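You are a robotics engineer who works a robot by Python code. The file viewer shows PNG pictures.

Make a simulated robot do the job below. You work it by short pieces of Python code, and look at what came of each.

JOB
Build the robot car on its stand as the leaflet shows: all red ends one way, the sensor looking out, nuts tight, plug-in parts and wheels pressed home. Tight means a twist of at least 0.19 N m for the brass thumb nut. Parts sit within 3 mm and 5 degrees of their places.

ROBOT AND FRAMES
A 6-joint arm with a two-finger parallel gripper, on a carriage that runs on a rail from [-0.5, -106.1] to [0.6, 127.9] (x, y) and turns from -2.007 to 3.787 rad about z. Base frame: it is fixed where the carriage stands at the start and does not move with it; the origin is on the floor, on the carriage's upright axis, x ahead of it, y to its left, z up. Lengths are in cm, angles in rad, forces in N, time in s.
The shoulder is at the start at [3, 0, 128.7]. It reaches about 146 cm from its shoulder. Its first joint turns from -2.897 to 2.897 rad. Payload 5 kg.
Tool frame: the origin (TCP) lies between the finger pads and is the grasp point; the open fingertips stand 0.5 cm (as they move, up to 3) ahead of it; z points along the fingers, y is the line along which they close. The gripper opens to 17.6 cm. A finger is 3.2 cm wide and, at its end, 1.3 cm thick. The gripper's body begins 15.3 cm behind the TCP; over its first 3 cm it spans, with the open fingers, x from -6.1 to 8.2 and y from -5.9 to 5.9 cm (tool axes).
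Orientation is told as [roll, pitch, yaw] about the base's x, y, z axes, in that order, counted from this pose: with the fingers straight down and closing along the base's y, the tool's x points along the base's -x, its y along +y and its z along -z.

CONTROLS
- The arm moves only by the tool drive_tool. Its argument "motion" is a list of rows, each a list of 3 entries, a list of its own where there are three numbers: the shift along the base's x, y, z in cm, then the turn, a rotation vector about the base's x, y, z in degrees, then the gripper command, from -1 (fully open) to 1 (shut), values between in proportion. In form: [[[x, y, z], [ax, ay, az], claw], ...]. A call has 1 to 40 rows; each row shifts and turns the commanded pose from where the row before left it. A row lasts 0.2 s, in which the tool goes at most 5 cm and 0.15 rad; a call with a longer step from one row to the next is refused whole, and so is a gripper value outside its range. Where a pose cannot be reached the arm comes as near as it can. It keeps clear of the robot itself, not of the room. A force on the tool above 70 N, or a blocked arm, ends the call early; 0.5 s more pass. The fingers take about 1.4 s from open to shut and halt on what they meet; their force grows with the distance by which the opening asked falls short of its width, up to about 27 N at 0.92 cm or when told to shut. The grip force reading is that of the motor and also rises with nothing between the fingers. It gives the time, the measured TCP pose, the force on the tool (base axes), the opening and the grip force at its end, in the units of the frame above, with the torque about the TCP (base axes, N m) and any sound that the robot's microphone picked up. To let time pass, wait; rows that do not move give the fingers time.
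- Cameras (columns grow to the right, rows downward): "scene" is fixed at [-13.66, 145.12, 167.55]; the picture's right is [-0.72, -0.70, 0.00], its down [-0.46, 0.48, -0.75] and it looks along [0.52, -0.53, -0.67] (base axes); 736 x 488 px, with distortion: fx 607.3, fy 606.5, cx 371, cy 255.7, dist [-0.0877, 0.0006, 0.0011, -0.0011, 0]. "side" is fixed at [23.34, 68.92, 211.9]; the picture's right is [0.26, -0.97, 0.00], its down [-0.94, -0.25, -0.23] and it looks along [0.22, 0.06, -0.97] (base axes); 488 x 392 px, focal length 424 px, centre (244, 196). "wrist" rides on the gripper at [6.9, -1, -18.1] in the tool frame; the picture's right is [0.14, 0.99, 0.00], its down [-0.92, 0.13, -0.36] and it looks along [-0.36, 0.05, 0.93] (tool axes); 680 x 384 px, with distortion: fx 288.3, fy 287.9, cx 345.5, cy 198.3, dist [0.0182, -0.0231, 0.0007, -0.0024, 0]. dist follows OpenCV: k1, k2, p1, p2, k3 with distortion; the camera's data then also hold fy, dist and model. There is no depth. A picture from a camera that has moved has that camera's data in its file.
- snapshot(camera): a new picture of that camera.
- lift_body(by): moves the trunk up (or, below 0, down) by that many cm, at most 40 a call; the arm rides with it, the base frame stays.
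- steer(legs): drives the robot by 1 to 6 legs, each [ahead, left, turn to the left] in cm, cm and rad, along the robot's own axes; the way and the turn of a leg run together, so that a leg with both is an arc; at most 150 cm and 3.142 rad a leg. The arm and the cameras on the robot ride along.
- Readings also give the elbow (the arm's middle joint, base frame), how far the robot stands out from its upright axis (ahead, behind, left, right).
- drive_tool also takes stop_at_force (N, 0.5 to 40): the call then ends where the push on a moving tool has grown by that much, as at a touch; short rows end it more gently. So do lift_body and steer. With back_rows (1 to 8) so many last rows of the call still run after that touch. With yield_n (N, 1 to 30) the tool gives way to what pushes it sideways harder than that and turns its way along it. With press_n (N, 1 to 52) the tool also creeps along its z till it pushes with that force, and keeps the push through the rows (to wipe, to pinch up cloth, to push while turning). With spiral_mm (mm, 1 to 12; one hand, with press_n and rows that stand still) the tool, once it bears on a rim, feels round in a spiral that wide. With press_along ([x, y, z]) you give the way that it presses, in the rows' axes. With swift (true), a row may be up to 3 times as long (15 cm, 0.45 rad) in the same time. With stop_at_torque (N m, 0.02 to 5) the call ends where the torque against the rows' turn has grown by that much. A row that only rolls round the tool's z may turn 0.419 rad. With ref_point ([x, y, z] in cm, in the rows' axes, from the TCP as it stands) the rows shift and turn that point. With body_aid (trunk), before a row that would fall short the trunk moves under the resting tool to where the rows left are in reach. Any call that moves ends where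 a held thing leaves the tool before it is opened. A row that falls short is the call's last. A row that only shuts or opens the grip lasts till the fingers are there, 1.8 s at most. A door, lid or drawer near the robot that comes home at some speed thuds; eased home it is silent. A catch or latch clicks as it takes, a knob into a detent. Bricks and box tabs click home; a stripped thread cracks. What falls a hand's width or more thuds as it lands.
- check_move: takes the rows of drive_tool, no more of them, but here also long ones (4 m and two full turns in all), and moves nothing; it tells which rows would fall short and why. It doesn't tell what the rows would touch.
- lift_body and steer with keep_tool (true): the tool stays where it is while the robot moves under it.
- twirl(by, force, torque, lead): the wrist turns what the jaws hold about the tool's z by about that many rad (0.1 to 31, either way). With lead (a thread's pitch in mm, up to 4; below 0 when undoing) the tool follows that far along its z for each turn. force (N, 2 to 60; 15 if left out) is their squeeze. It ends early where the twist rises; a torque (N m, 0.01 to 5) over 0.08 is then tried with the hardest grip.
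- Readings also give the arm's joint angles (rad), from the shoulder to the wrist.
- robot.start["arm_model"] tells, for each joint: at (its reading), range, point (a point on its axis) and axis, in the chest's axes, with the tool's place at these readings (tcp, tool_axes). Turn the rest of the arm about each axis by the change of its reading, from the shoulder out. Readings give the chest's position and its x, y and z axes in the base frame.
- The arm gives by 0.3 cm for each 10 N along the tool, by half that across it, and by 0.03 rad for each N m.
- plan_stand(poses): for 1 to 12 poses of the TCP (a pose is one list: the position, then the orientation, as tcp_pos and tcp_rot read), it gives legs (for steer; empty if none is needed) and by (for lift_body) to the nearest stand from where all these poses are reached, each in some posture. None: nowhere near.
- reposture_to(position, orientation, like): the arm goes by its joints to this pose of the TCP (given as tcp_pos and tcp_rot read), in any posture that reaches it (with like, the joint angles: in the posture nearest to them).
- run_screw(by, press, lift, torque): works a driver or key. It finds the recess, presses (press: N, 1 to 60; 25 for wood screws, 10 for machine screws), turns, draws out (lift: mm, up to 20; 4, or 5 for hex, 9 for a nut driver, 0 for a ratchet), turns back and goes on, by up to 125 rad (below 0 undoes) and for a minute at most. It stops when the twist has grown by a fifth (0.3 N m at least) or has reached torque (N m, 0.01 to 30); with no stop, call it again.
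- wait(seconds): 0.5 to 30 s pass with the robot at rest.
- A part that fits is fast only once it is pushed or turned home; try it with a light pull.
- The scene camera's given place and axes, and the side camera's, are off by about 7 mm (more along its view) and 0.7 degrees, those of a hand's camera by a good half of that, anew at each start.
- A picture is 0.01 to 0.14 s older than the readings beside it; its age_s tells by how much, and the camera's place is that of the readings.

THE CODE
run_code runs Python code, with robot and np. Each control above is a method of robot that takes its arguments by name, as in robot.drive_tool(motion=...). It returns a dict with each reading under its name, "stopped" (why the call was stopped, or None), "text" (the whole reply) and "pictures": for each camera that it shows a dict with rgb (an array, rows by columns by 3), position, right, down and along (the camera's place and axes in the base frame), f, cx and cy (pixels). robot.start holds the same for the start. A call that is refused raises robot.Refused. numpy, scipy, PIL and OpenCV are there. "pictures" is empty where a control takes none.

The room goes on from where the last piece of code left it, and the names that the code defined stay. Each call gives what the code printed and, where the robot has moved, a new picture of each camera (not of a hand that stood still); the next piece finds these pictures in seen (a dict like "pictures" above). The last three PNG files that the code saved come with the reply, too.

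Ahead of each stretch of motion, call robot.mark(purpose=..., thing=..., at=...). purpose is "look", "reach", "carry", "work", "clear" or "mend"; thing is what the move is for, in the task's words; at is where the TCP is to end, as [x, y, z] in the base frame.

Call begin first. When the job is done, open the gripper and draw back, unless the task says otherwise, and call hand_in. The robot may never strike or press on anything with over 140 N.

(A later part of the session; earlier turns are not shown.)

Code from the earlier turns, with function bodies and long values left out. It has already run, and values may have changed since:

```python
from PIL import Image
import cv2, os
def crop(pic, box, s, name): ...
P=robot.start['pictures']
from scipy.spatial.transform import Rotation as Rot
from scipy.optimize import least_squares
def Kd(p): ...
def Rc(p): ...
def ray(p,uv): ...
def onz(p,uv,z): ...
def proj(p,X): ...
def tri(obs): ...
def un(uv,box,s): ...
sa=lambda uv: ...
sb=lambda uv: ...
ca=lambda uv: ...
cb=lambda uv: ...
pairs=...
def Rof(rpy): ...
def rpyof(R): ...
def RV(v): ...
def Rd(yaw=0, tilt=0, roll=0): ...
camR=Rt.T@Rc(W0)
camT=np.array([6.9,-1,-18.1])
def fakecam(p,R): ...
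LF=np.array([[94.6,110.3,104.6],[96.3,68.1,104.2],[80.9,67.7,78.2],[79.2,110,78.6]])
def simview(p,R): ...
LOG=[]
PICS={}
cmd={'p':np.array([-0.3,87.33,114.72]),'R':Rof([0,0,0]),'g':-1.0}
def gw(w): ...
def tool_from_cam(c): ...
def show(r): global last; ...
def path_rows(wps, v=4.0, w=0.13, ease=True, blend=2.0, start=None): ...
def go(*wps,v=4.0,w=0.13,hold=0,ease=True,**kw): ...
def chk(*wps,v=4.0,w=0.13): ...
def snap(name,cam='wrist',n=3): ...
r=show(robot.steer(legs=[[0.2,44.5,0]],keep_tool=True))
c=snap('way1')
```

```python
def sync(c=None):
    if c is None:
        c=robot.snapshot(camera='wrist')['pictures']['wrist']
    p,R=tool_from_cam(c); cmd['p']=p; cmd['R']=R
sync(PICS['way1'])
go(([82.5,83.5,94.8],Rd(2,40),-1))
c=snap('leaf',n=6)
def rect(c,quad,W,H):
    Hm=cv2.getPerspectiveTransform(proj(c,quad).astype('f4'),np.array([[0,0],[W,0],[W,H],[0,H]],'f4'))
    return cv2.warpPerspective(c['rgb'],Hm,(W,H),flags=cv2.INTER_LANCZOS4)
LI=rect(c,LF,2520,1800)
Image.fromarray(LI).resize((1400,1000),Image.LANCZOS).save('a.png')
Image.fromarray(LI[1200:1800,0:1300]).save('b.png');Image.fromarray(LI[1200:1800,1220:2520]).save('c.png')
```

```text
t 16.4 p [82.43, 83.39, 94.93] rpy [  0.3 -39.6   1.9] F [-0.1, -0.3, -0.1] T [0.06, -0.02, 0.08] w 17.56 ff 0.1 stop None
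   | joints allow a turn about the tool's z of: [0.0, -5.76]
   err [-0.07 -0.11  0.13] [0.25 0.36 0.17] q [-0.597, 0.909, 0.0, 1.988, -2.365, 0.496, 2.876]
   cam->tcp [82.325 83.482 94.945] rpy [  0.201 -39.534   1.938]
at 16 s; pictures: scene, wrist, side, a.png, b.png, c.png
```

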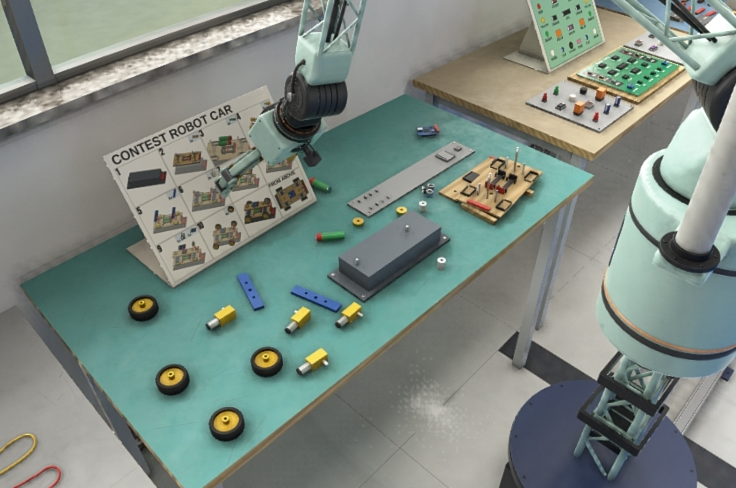

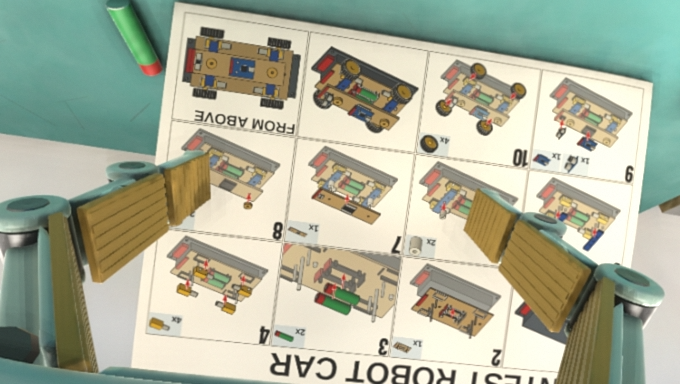

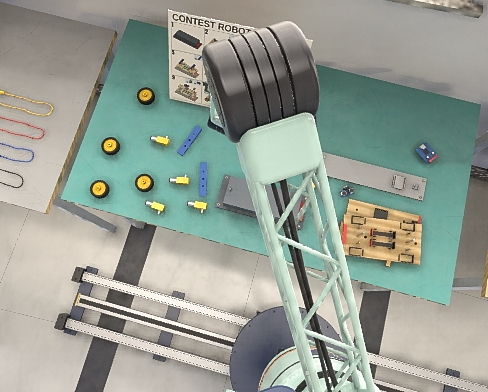

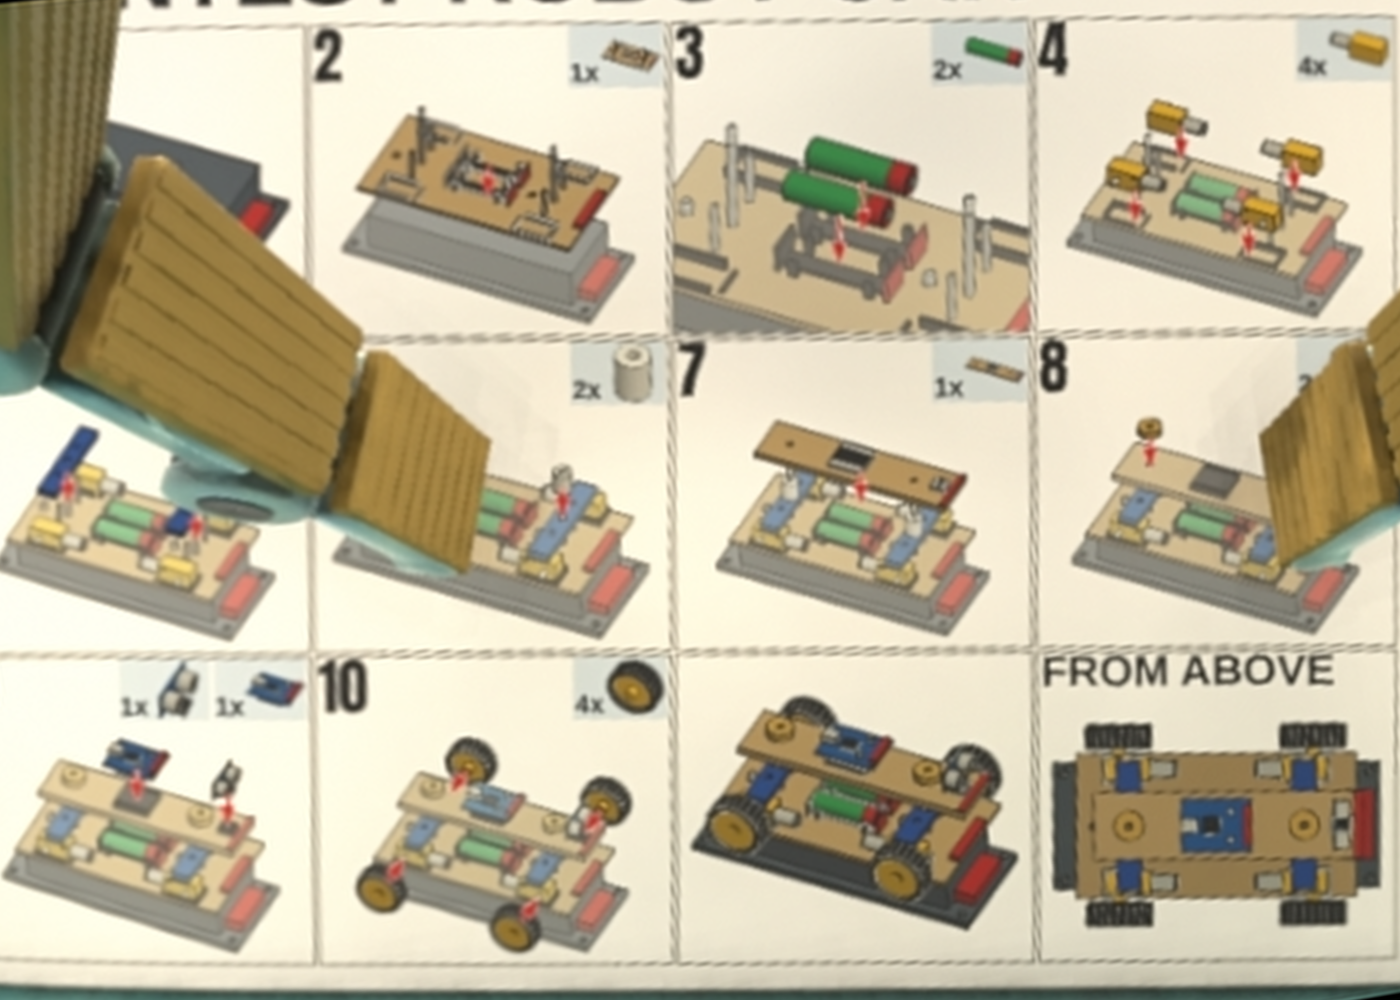

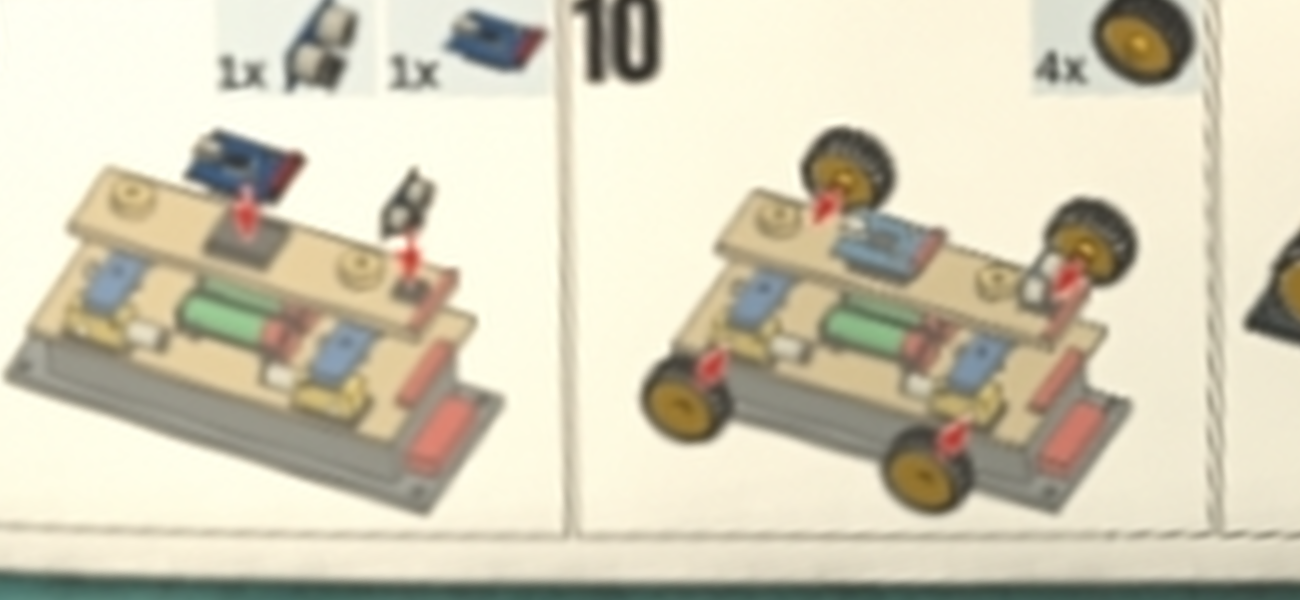

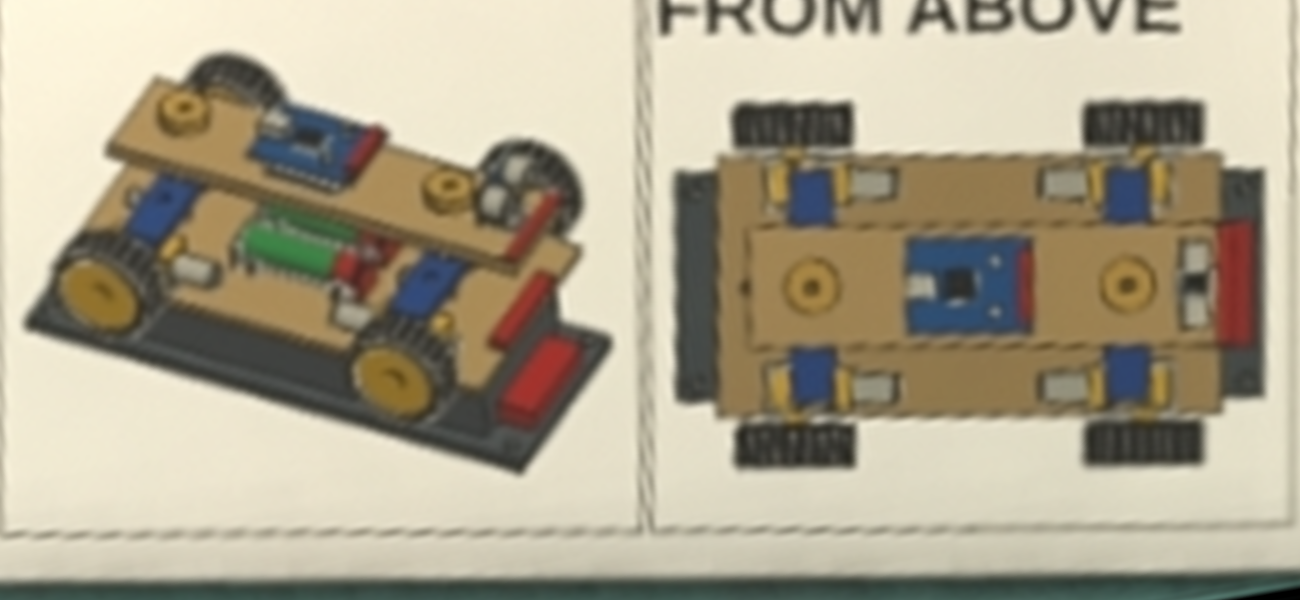

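```python
Image.fromarray(LI[30:620,560:1880]).save('a.png');Image.fromarray(LI[30:620,1850:2520]).resize((1340,1180),Image.LANCZOS).save('b.png')
Image.fromarray(LI[600:1200,560:1880]).save('c.png')
```

```text
at 16 s; pictures: a.png, b.png, c.png
```

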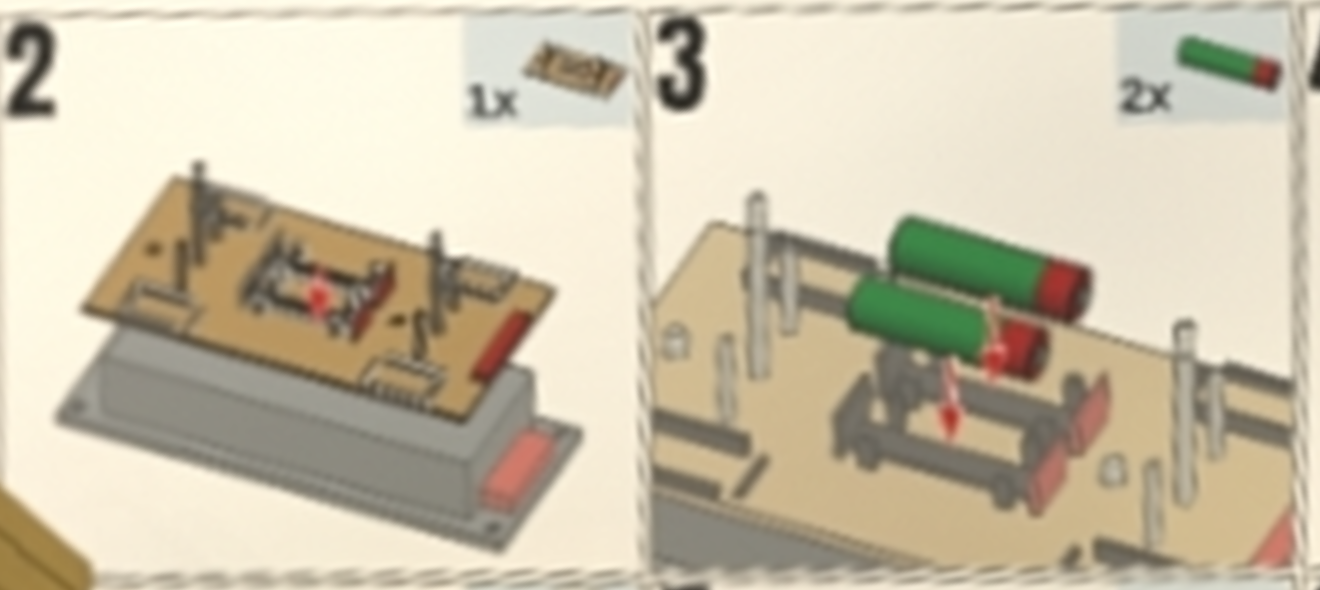

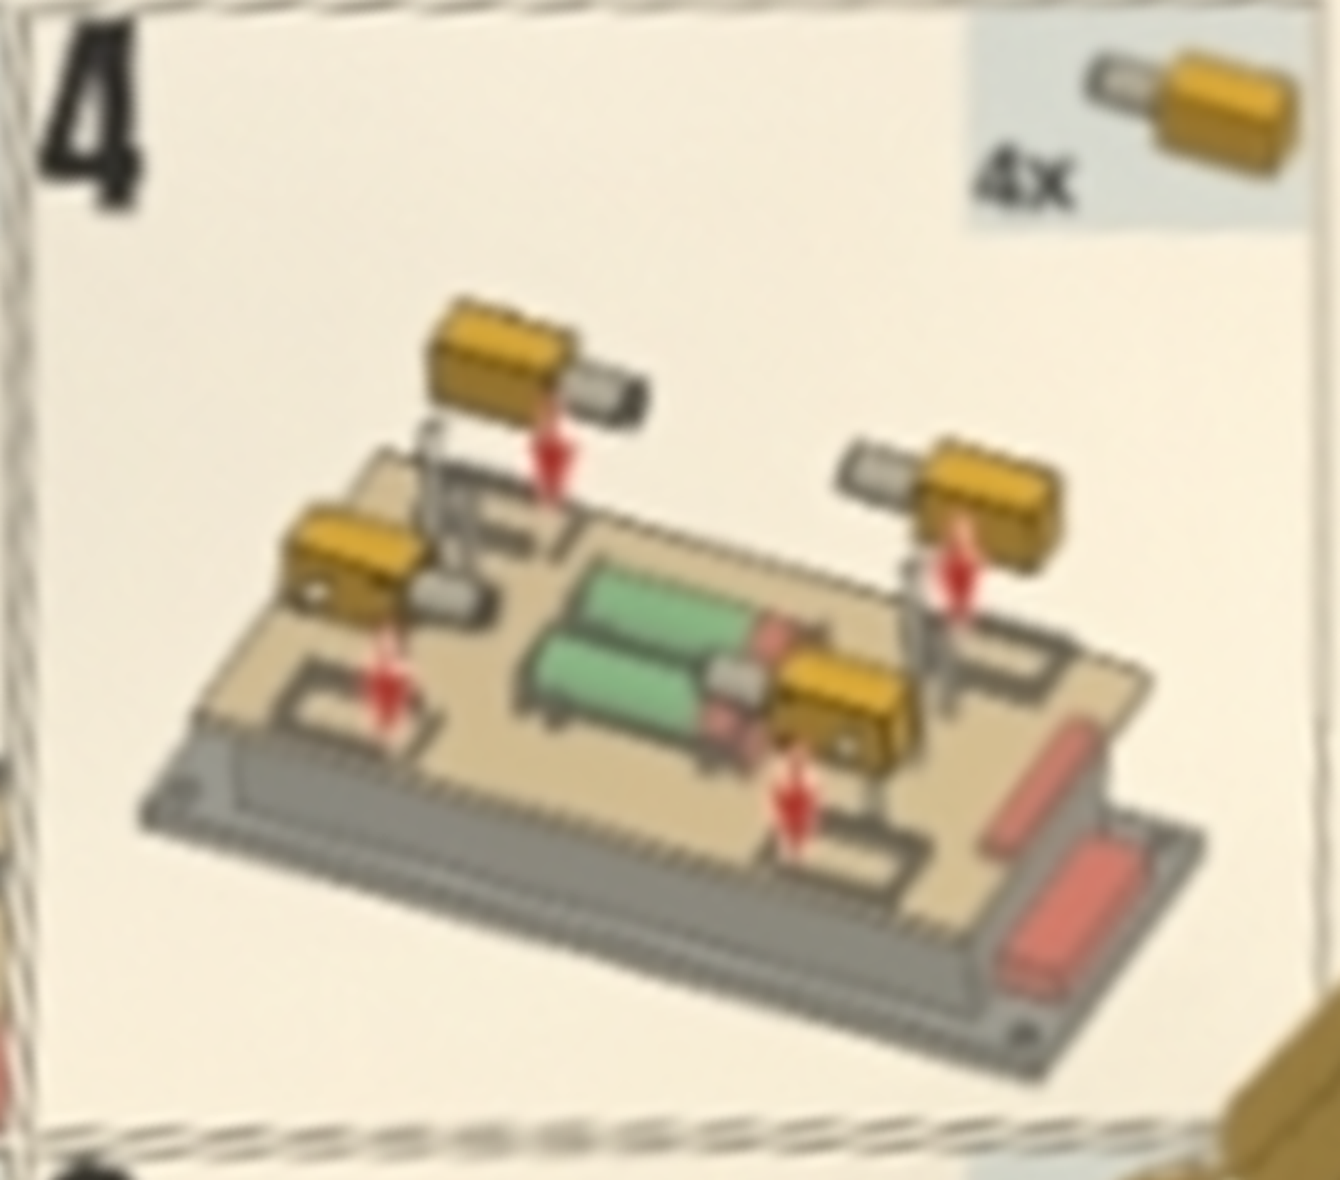

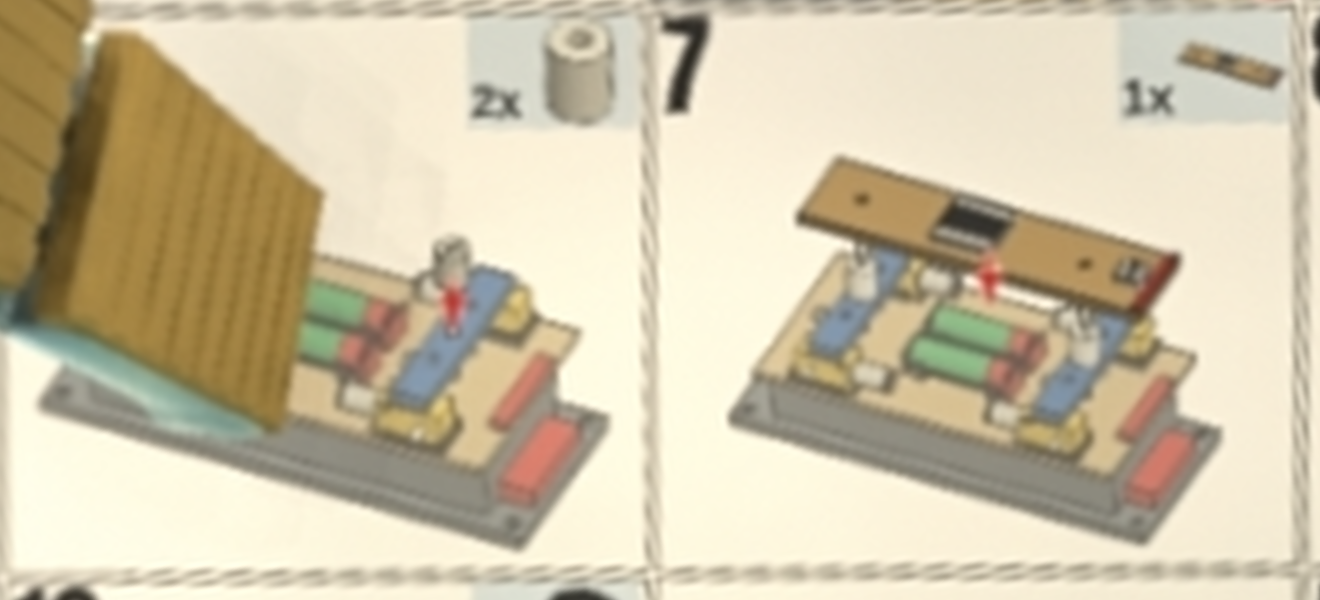

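```python
AM=robot.start['arm_model']; JI=[0,1,3,4,5,6]
q0=np.array(AM['at']); AX=np.array(AM['axis']); PT=np.array(AM['point']); RG=np.array(AM['range'])
for i in JI: AX[i]/=np.linalg.norm(AX[i])
def fk(q,chest,all=False):
    R=np.eye(3);t=np.zeros(3);pts={}
    for i in JI:
        pts[i]=R@PT[i]+t+chest
        Ri=Rot.from_rotvec(AX[i]*(q[i]-q0[i])).as_matrix()
        t=t+R@(PT[i]-Ri@PT[i]);R=R@Ri
    p=R@np.array(AM['tcp'])+t+chest; Rt=R@np.array(AM['tool_axes']).T
    return (p,Rt,pts) if all else (p,Rt)
def ik(p,R,q,chest):
    def f(x):
        qq=np.zeros(7);qq[JI]=x;pp,RR=fk(qq,chest)
        return np.r_[(pp-p)/30,Rot.from_matrix(RR@R.T).as_rotvec(),1e-3*(x-np.array(q)[JI])]
    s=least_squares(f,np.array(q)[JI],method='lm'); qq=np.zeros(7);qq[JI]=s.x
    return qq,np.linalg.norm(s.fun[:6])
def simrows(wps,q=None,chest=None,start=None,every=3):
    q=np.array(last['joint angles']) if q is None else q; chest=np.array(last['chest position']) if chest is None else chest
    rows,end=path_rows(wps,start=start); s=start or cmd; p=s['p'].copy();R=s['R'].copy()
    for i,r in enumerate(rows):
        p=p+r[0];R=RV(r[1])@R;q,e=ik(p,R,q,chest)
        bad=[j for j in JI if not RG[j][0]<=q[j]<=RG[j][1]]
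        if i%every==0 or i==len(rows)-1 or bad or e>1e-3: print(i,np.round(p,1),np.round(q,2),'BAD' if bad or e>1e-3 else '',bad or '')
    return q,end
ch=np.array(last['chest position']); q=np.array(last['joint angles'])
print(fk(q,ch)[0],last['tcp_pos'])
for dz in(0,-8,-16,-25):
    q,e=ik(cmd['p'],cmd['R'],q,ch+[0,0,dz]); print(dz,q,e)
q2,e=simrows([([51,30,95],Rd(98),-1)],q,ch+[0,0,-25])
q3,e=simrows([([53,72,95],Rd(-90),-1)] if False else [([52,50,95],Rd(4),-1),([53,72,95],Rd(-90),-1)],q2,ch+[0,0,-25],start=e)
```

```text
[82.116 84.026 94.851] [82.43, 83.39, 94.93]
0 [-0.592  0.912  0.     1.988 -2.366  0.507  2.878] 2.467256911768794e-08
-8 [-0.592  0.795  0.     2.    -2.21   0.437  2.703] 1.2970293407776304e-06
-16 [-0.592  0.683  0.     1.99  -1.965  0.377  2.436] 2.41923905860802e-06
-25 [-0.592  0.569  0.     1.954 -1.571  0.347  2.017] 4.251846098309152e-06
0 [81.6 82.  94.8] [-0.57  0.55  0.    1.99 -1.61  0.32  2.  ]  
3 [76.3 73.  94.8] [-0.43  0.45  0.    2.14 -1.76  0.12  1.77]  
5 [72.5 66.5 94.9] [-0.32  0.39  0.    2.22 -3.17 -0.03  2.89] BAD [4]
6 [70.6 63.2 94.9] [-0.26  0.36  0.    2.24 -2.53 -0.09  2.1 ]  
9 [64.8 53.5 94.9] [-0.08  0.31  0.    2.29 -2.6  -0.27  1.72]  
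12 [59.1 43.8 94.9] [ 0.08  0.28  0.    2.31 -2.81 -0.43  1.47]  
13 [57.2 40.5 95. ] [ 0.13  0.27  0.    2.31 -2.89 -0.48  1.4 ] BAD [4]
14 [55.3 37.3 95. ] [ 0.18  0.26  0.    2.31 -2.97 -0.51  1.32] BAD [4]
15 [53.4 34.1 95. ] [ 0.23  0.26  0.    2.31 -3.04 -0.54  1.24] BAD [4]
16 [51.9 31.5 95. ] [ 0.26  0.25  0.    2.32 -3.11 -0.56  1.18] BAD [4]
17 [51. 30. 95.] [ 0.28  0.25  0.    2.32 -3.14 -0.57  1.15] BAD [4]
0 [51.  30.7 95. ] [ 0.27  0.25  0.    2.32 -3.14 -0.57  1.22] BAD [4]
1 [51.1 32.  95. ] [ 0.24  0.25  0.    2.33 -3.14 -0.57  1.35] BAD [4]
2 [51.2 33.5 95. ] [ 0.21  0.24  0.    2.33 -3.14 -0.56  1.51] BAD [4]
3 [51.3 35.1 95. ] [ 0.18  0.24  0.    2.34 -3.14 -0.56  1.67] BAD [4]
4 [51.3 36.7 95. ] [ 0.15  0.24  0.    2.34 -3.14 -0.56  1.83] BAD [4]
5 [51.4 38.2 95. ] [ 0.12  0.24  0.    2.34 -3.14 -0.56  1.99] BAD [4]
6 [51.5 39.8 95. ] [ 0.08  0.24  0.    2.35 -3.14 -0.56  2.15] BAD [4]
7 [51.6 41.4 95. ] [ 0.05  0.24  0.    2.35 -3.14 -0.56  2.31] BAD [4]
8 [51.6 42.9 95. ] [ 0.02  0.24  0.    2.35 -3.14 -0.56  2.47] BAD [4]
9 [51.7 44.5 95. ] [-0.01  0.24  0.    2.34 -3.14 -0.56  2.64] BAD [4]
10 [51.8 46.1 95. ] [-0.05  0.24  0.    2.34 -3.14 -0.56  2.8 ] BAD [4]
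11 [51.9 47.6 95. ] [-0.08  0.24  0.    2.34 -3.14 -0.56  2.96] BAD [4]
12 [52.  49.2 95. ] [-0.11  0.24  0.    2.33 -3.14 -0.56  3.12] BAD [4, 6]
13 [52.  50.9 95. ] [-0.14  0.25  0.    2.33 -3.14 -0.57  3.28] BAD [4, 6]
14 [52.1 52.6 95. ] [-0.18  0.25  0.    2.32 -3.14 -0.57  3.44] BAD [4, 6]
15 [52.2 54.3 95. ] [-0.21  0.26  0.    2.31 -3.14 -0.57  3.6 ] BAD [4, 6]
16 [52.3 56.  95. ] [-0.24  0.26  0.    2.3  -3.14 -0.58  3.77] BAD [4, 6]
17 [52.4 57.8 95. ] [-0.28  0.27  0.    2.29 -3.14 -0.58  3.93] BAD [4, 6]
18 [52.4 59.5 95. ] [-0.31  0.27  0.    2.28 -3.14 -0.58  4.09] BAD [4, 6]
19 [52.5 61.2 95. ] [-0.34  0.28  0.    2.27 -3.14 -0.59  4.25] BAD [4, 6]
20 [52.6 62.9 95. ] [-0.37  0.29  0.    2.26 -3.14 -0.6   4.41] BAD [4, 6]
21 [52.7 64.7 95. ] [-0.4   0.3   0.    2.24 -3.14 -0.6   4.56] BAD [4, 6]
22 [52.7 66.4 95. ] [-0.43  0.31  0.    2.23 -3.14 -0.61  4.72] BAD [4, 6]
23 [52.8 68.1 95. ] [-0.46  0.31  0.    2.21 -3.14 -0.62  4.88] BAD [4, 6]
24 [52.9 69.8 95. ] [-0.48  0.32  0.    2.19 -3.14 -0.62  5.03] BAD [4, 6]
25 [53.  71.2 95. ] [-0.5   0.33  0.    2.18 -3.14 -0.63  5.16] BAD [4, 6]
26 [53. 72. 95.] [-0.51  0.34  0.    2.17 -3.14 -0.63  5.23] BAD [4, 6]
at 16 s; pictures: none, as the robot has not moved
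```

```python
def fk(q,chest,all=False):
    A=np.array(last['chest axes']).T
    R=np.eye(3);t=np.zeros(3);pts={}
    for i in JI:
        pts[i]=A@(R@PT[i]+t)+chest
        Ri=Rot.from_rotvec(AX[i]*(q[i]-q0[i])).as_matrix()
        t=t+R@(PT[i]-Ri@PT[i]);R=R@Ri
    p=A@(R@np.array(AM['tcp'])+t)+chest; Rt=A@R@np.array(AM['tool_axes']).T
    return (p,Rt,pts) if all else (p,Rt)
q=np.array(last['joint angles']);print(fk(q,ch)[0],last['tcp_pos'],last['chest axes'])
for dz in(0,-8,-16,-25): q,e=ik(cmd['p'],cmd['R'],q,ch+[0,0,dz])
q2,e=simrows([([74,74,96],Rd(-12,8),-1),([58,58,94],Rd(-45),-1)],q,ch+[0,0,-25],every=1)
q2,e=simrows([([51,30,93],Rd(-82),-1)],q2,ch+[0,0,-25],start=e)
```

```text
[82.416 83.427 94.868] [82.43, 83.39, 94.93] [[1.0, -0.0074, 0.0001], [0.0074, 1.0, 0.0002], [-0.0001, -0.0002, 1.0]]
0 [81.7 82.6 94.9] [-0.59  0.56  0.    1.94 -1.35  0.33  1.82]  
1 [80.3 81.  95.1] [-0.57  0.54  0.    1.92 -0.97  0.35  1.46]  
2 [78.5 79.  95.4] [-0.54  0.52  0.    1.89 -0.59  0.42  1.12]  
3 [76.7 77.  95.6] [-0.5   0.51  0.    1.86 -0.35  0.53  0.91]  
4 [74.9 75.  95.9] [-0.47  0.51  0.    1.83 -0.19  0.65  0.79]  
5 [72.6 72.6 95.8] [-0.44  0.5   0.    1.85 -0.12  0.7   0.78]  
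6 [69.8 69.8 95.5] [-0.41  0.47  0.    1.92 -0.11  0.68  0.84]  
7 [67.  67.  95.1] [-0.38  0.44  0.    1.99 -0.08  0.66  0.9 ]  
8 [64.3 64.3 94.8] [-0.35  0.41  0.    2.05 -0.06  0.64  0.95]  
9 [61.5 61.5 94.4] [-0.31  0.38  0.    2.12 -0.04  0.63  0.99]  
10 [59.3 59.3 94.2] [-0.28  0.35  0.    2.17 -0.01  0.61  1.02]  
11 [58. 58. 94.] [-0.26  0.34  0.    2.19 -0.    0.61  1.04]  
0 [57.6 56.3 93.9] [-0.23  0.33  0.    2.21 -0.    0.6   1.05]  
3 [55.  45.9 93.6] [-0.05  0.3   0.    2.29 -0.    0.55  1.11]  
6 [52.2 34.7 93.2] [ 0.18  0.28  0.    2.34 -0.    0.53  1.14]  
8 [51. 30. 93.] [ 0.27  0.28  0.    2.34 -0.    0.52  1.15]
at 16 s; pictures: none, as the robot has not moved
```

```python
robot.mark(purpose='reach',thing='chassis (lower deck)',at=[51,30,80])
r=show(robot.lift_body(by=-25,keep_tool=True)); print(r['joint angles'],r['chest position'])
c=snap('leaf2',n=1); sync(c)
go(([74,74,96],Rd(-12,8),-1),([57,60,92],Rd(-45),-1))
c=snap('way2'); Image.fromarray(c['rgb']).resize((1360,768),Image.LANCZOS).save('a.png')
```

```text
t 20.6 p [82.31, 83.47, 94.99] rpy [  0.2 -39.9   1.9] F [-0.2, -1.2, 0.5] T [-0.02, 0.0, -0.01] w 17.56 ff 0.0 stop None
[-0.599, 0.565, 0.0, 1.955, -1.569, 0.344, 2.014] [0.17, 43.76, 103.62]
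   cam->tcp [82.409 83.486 94.983] rpy [  0.269 -40.098   1.867]
t 23.7 p [56.87, 59.92, 91.83] rpy [  0.4  -0.2 -44.8] F [0.2, -0.9, -0.1] T [0.02, 0.05, 0.05] w 17.56 ff 0.1 stop None
   | joints allow a turn about the tool's z of: [1.92, -4.014]
   err [-0.13 -0.08 -0.17] [ 0.12 -0.45  0.2 ] q [-0.3, 0.365, 0.0, 2.224, 0.002, 0.546, 1.073]
   cam->tcp [56.933 59.947 91.841] rpy [  0.263  -0.136 -44.892]
at 24 s; pictures: scene, wrist, side, a.png
```

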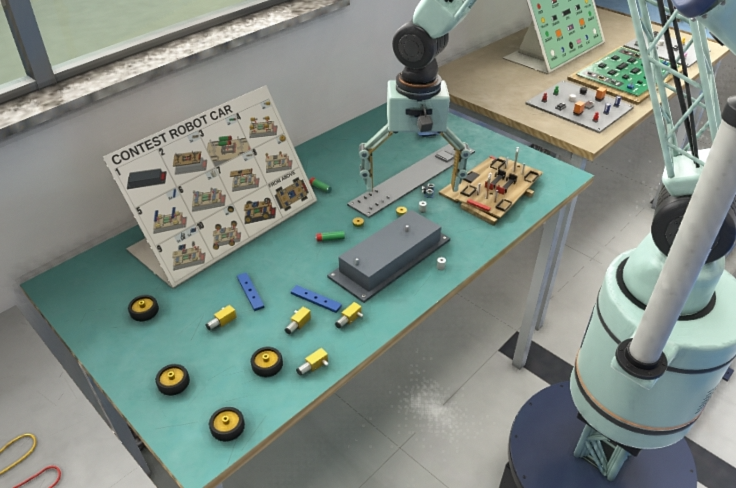

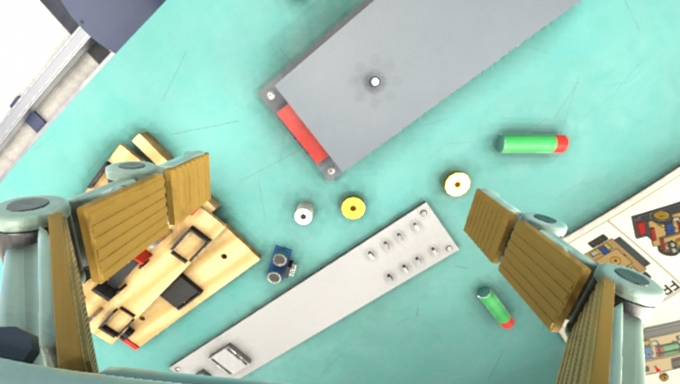

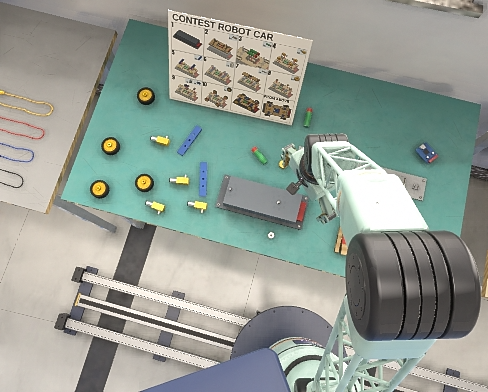

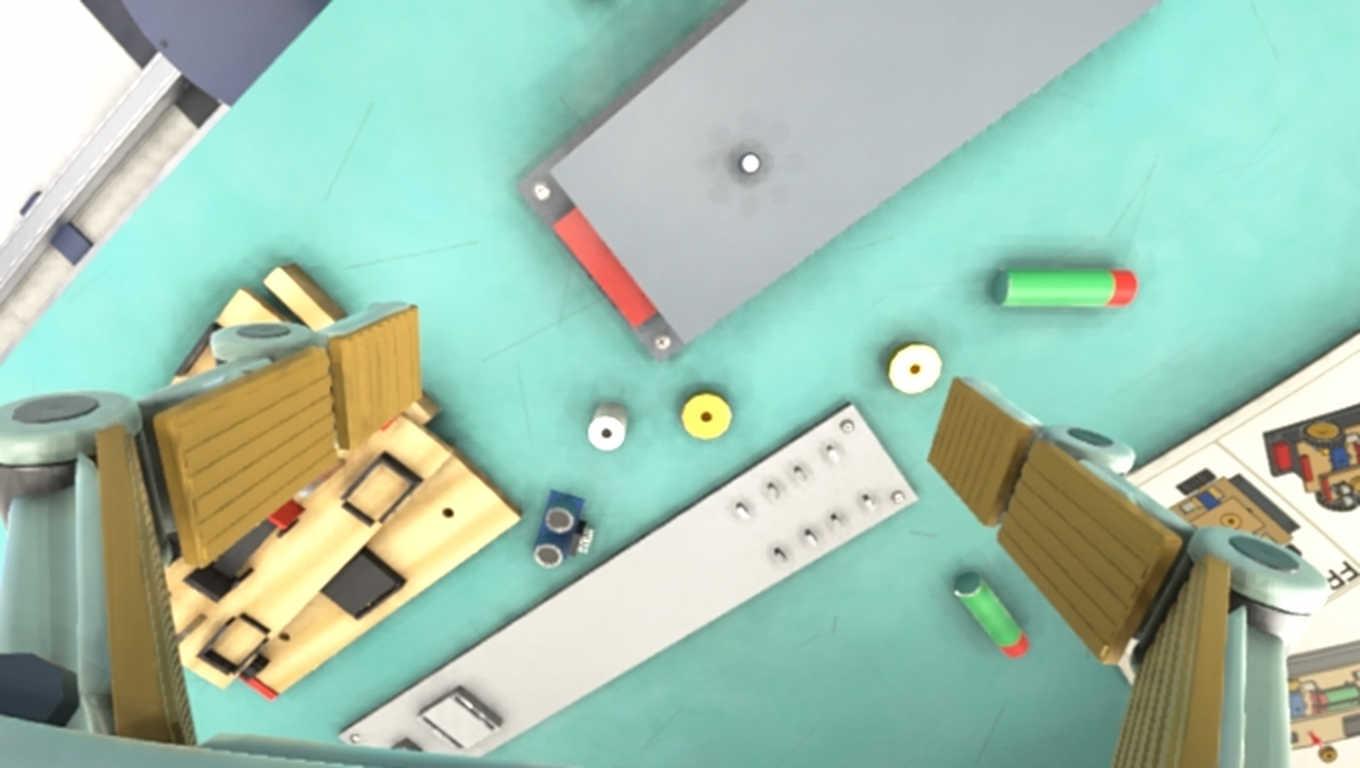

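```python
go(([51,30,92],Rd(-82),-1))
c=snap('ch0'); Image.fromarray(c['rgb']).resize((1360,768),Image.LANCZOS).save('a.png')
```

```text
t 26.1 p [50.98, 29.96, 91.89] rpy [  0.1   0.6 -81.7] F [1.4, 0.1, 0.6] T [-0.06, 0.06, 0.0] w 17.56 ff 0.1 stop None
   | joints allow a turn about the tool's z of: [1.745, -4.189]
   err [-0.02 -0.04 -0.11] [ 0.64 -0.02  0.3 ] q [0.281, 0.3, 0.0, 2.347, 0.023, 0.497, 1.117]
   cam->tcp [50.978 29.86  91.902] rpy [  0.137   0.51  -81.768]
at 26 s; pictures: scene, wrist, side, a.png
```

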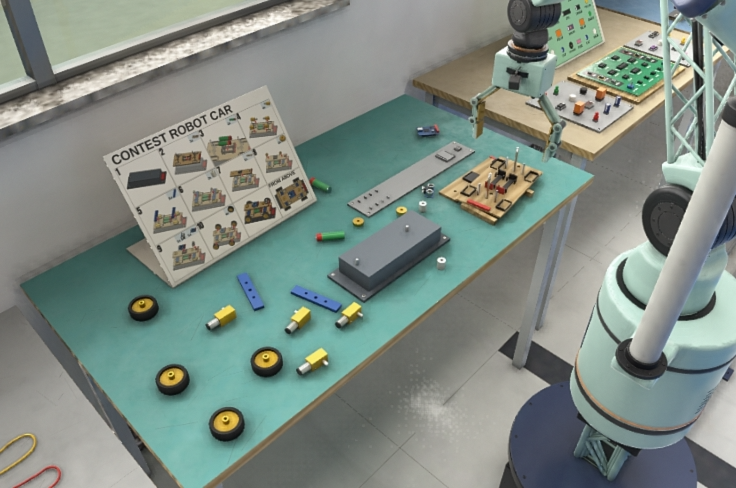

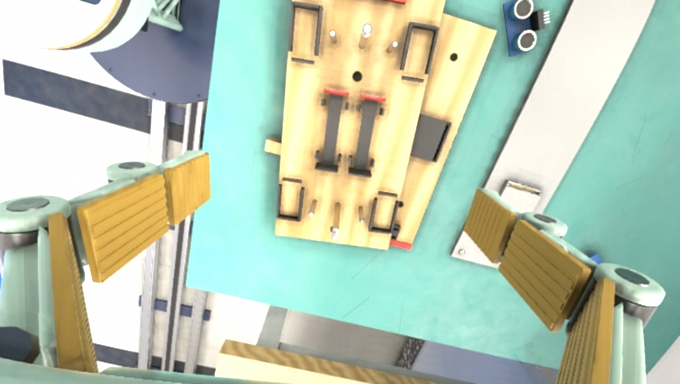

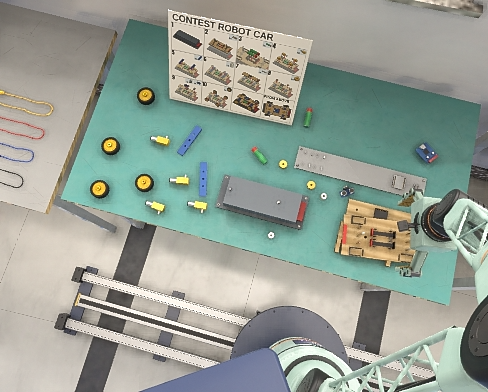

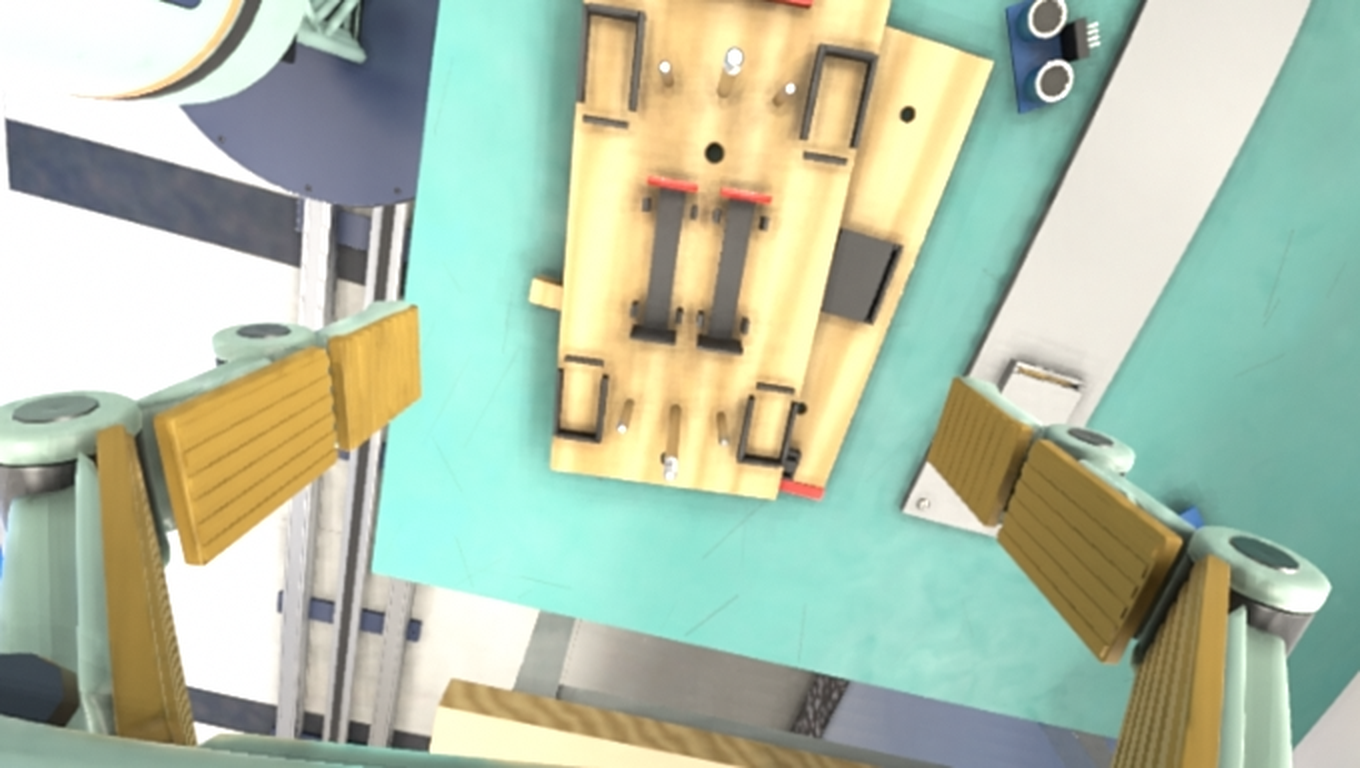

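```python
from PIL import ImageDraw
from scipy import ndimage as ndi
PICS['scene0']=dict(P['scene']); PICS['side0']=dict(P['side']); PICS['w0']=dict(P['wrist'])
def blob(pic,uv,r,sign=-1,it=4):
    I=pic['rgb'].astype(float).mean(2); u,v=uv
    s=4; 
    for k in range(it):
        g=np.arange(-r*1.35,r*1.35+1e-6,1/s); X,Y=np.meshgrid(g,g); D=np.hypot(X,Y)
        A=ndi.map_coordinates(I,[v+Y,u+X],order=1,mode='nearest')*sign
        bg=np.median(A[(D>r)&(D<r*1.35)]); pk=A[D<r].max()
        m=(A-bg>0.5*(pk-bg))&(D<r*1.1)
        lab,n=ndi.label(m)
        if n==0: return None
        i=np.unravel_index(np.argmax(np.where(D<r,A,-1e9)),A.shape); m=lab==lab[i]
        w=m*np.minimum(A-bg-0.5*(pk-bg),0.2*(pk-bg))
        if w.sum()<=0: return None
        u+=(w*X).sum()/w.sum(); v+=(w*Y).sum()/w.sum()
    return (round(u,2),round(v,2))
def tile(pic,uv,h=12,s=6,marks=(),label=''):
    g=(np.arange(2*h*s)+.5)/s-h; X,Y=np.meshgrid(g+uv[0],g+uv[1])
    a=cv2.remap(pic['rgb'],X.astype('f4'),Y.astype('f4'),cv2.INTER_CUBIC)
    im=Image.fromarray(a); d=ImageDraw.Draw(im)
    for m,col in marks:
        x,y=(m[0]-uv[0]+h)*s-.5,(m[1]-uv[1]+h)*s-.5; d.line([x-4,y,x+4,y],fill=col);d.line([x,y-4,x,y+4],fill=col)
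    d.text((2,2),label,fill=(255,0,255)); return im
def montage(ims,n,name):
    w,h=ims[0].size; M=Image.new('RGB',(w*n,h*((len(ims)+n-1)//n)))
    for i,im in enumerate(ims): M.paste(im,((i%n)*w,(i//n)*h))
    M.save(name)
APX={k:tri([(P['side'],a),(P['scene'],b)])[0] for k,(a,b) in pairs.items()}
h2=lambda x,y:((x+.5)/2-.5,(y+.5)/2-.5)
RAW={'way0':{'nut1':h2(426,409),'sp1':h2(179,282),'sp2':h2(371,17),'pin1':h2(634,250),'pin2':h2(349,208),'scr1':h2(675,316),'scr2':h2(693,171),'w2':h2(1242,403),'w3':h2(1325,179),'w4':h2(1093,240),'bar1':h2(861,462),'bar2':h2(785,295),'dh':h2(27,238),'plate c1':h2(369,479),'bar1a':h2(879,436),'bar1b':h2(844,488),'bar2a':h2(783,259),'bar2b':h2(787,330)},
'way2':{'nut1':h2(915,369),'nut2':h2(706,416),'sp1':h2(606,433),'pin2':h2(750,162),'scr3':h2(542,190),'scr4':h2(662,342),'dh':h2(448,512),'plate c1':h2(898,497),'plate c2':h2(847,426),'plate c4':h2(355,738),'dh2':h2(285,636),'eye1':h2(559,519),'eye2':h2(548,554)},
'ch0':{'h1':h2(714,152),'dh':h2(907,114),'dh2':h2(801,408),'rod1':h2(735,58),'rod2':h2(671,470),'plate c4':h2(923,504),'eye1':h2(1046,15),'eye2':h2(1054,81),'g1a':h2(665,67),'g1b':h2(790,88),'g2a':h2(622,429),'g2b':h2(724,442)}}
RAW['way1']={k:tuple(proj(PICS['way1'],onz(PICS['way0'],v,APX.get(k,[0,0,79])[2]))[0]) for k,v in RAW['way0'].items()}
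RAW['side0']={k:a for k,(a,b) in pairs.items() if not k.startswith('lf')}; RAW['scene0']={k:b for k,(a,b) in pairs.items() if not k.startswith('lf')}
RAW['side0']['scr4']=sb((1129,591))
OBS={};ims=[]
for n,d in RAW.items():
    for k,uv in d.items():
        sg=1 if k[:3] in('pin','scr','rod','g1a','g1b','g2a','g2b') else -1
        r=2.5 if n in('side0','scene0') else 3.5
        if k[:3]=='eye': r=7
        if k in('h1','dh') and n=='ch0': r=6
        b=uv if k.startswith('plate') else blob(PICS[n],uv,r,sg)
        OBS[(n,k)]=b; ims.append(tile(PICS[n],b,10,5,[(b,'red')],n+' '+k))
montage(ims,14,'a.png')
```

```text
Traceback (most recent call last):
  File "code14", line 47, in <module>
    OBS[(n,k)]=b; ims.append(tile(PICS[n],b,10,5,[(b,'red')],n+' '+k))
                             ~~~~^^^^^^^^^^^^^^^^^^^^^^^^^^^^^^^^^^^^
  File "code14", line 21, in tile
    g=(np.arange(2*h*s)+.5)/s-h; X,Y=np.meshgrid(g+uv[0],g+uv[1])
                                                   ~~^^^
TypeError: 'NoneType' object is not subscriptable
at 26 s; pictures: none, as the robot has not moved
```

```python
OBS={};ims=[]
for n,d in RAW.items():
    for k,uv in d.items():
        sg=1 if k[:3] in('pin','scr','rod','g1a','g1b','g2a','g2b') else -1
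        r=2.5 if n in('side0','scene0') else 3.5
        if k[:3]=='eye': r=7
        if k in('h1','dh') and n=='ch0': r=6
        b=uv if k.startswith('plate') else (blob(PICS[n],uv,r,sg) or uv)
        OBS[(n,k)]=b; ims.append(tile(PICS[n],b,10,5,[(b,'red')],n+' '+k))
montage(ims,14,'a.png')
```

```text
at 26 s; pictures: a.png
```

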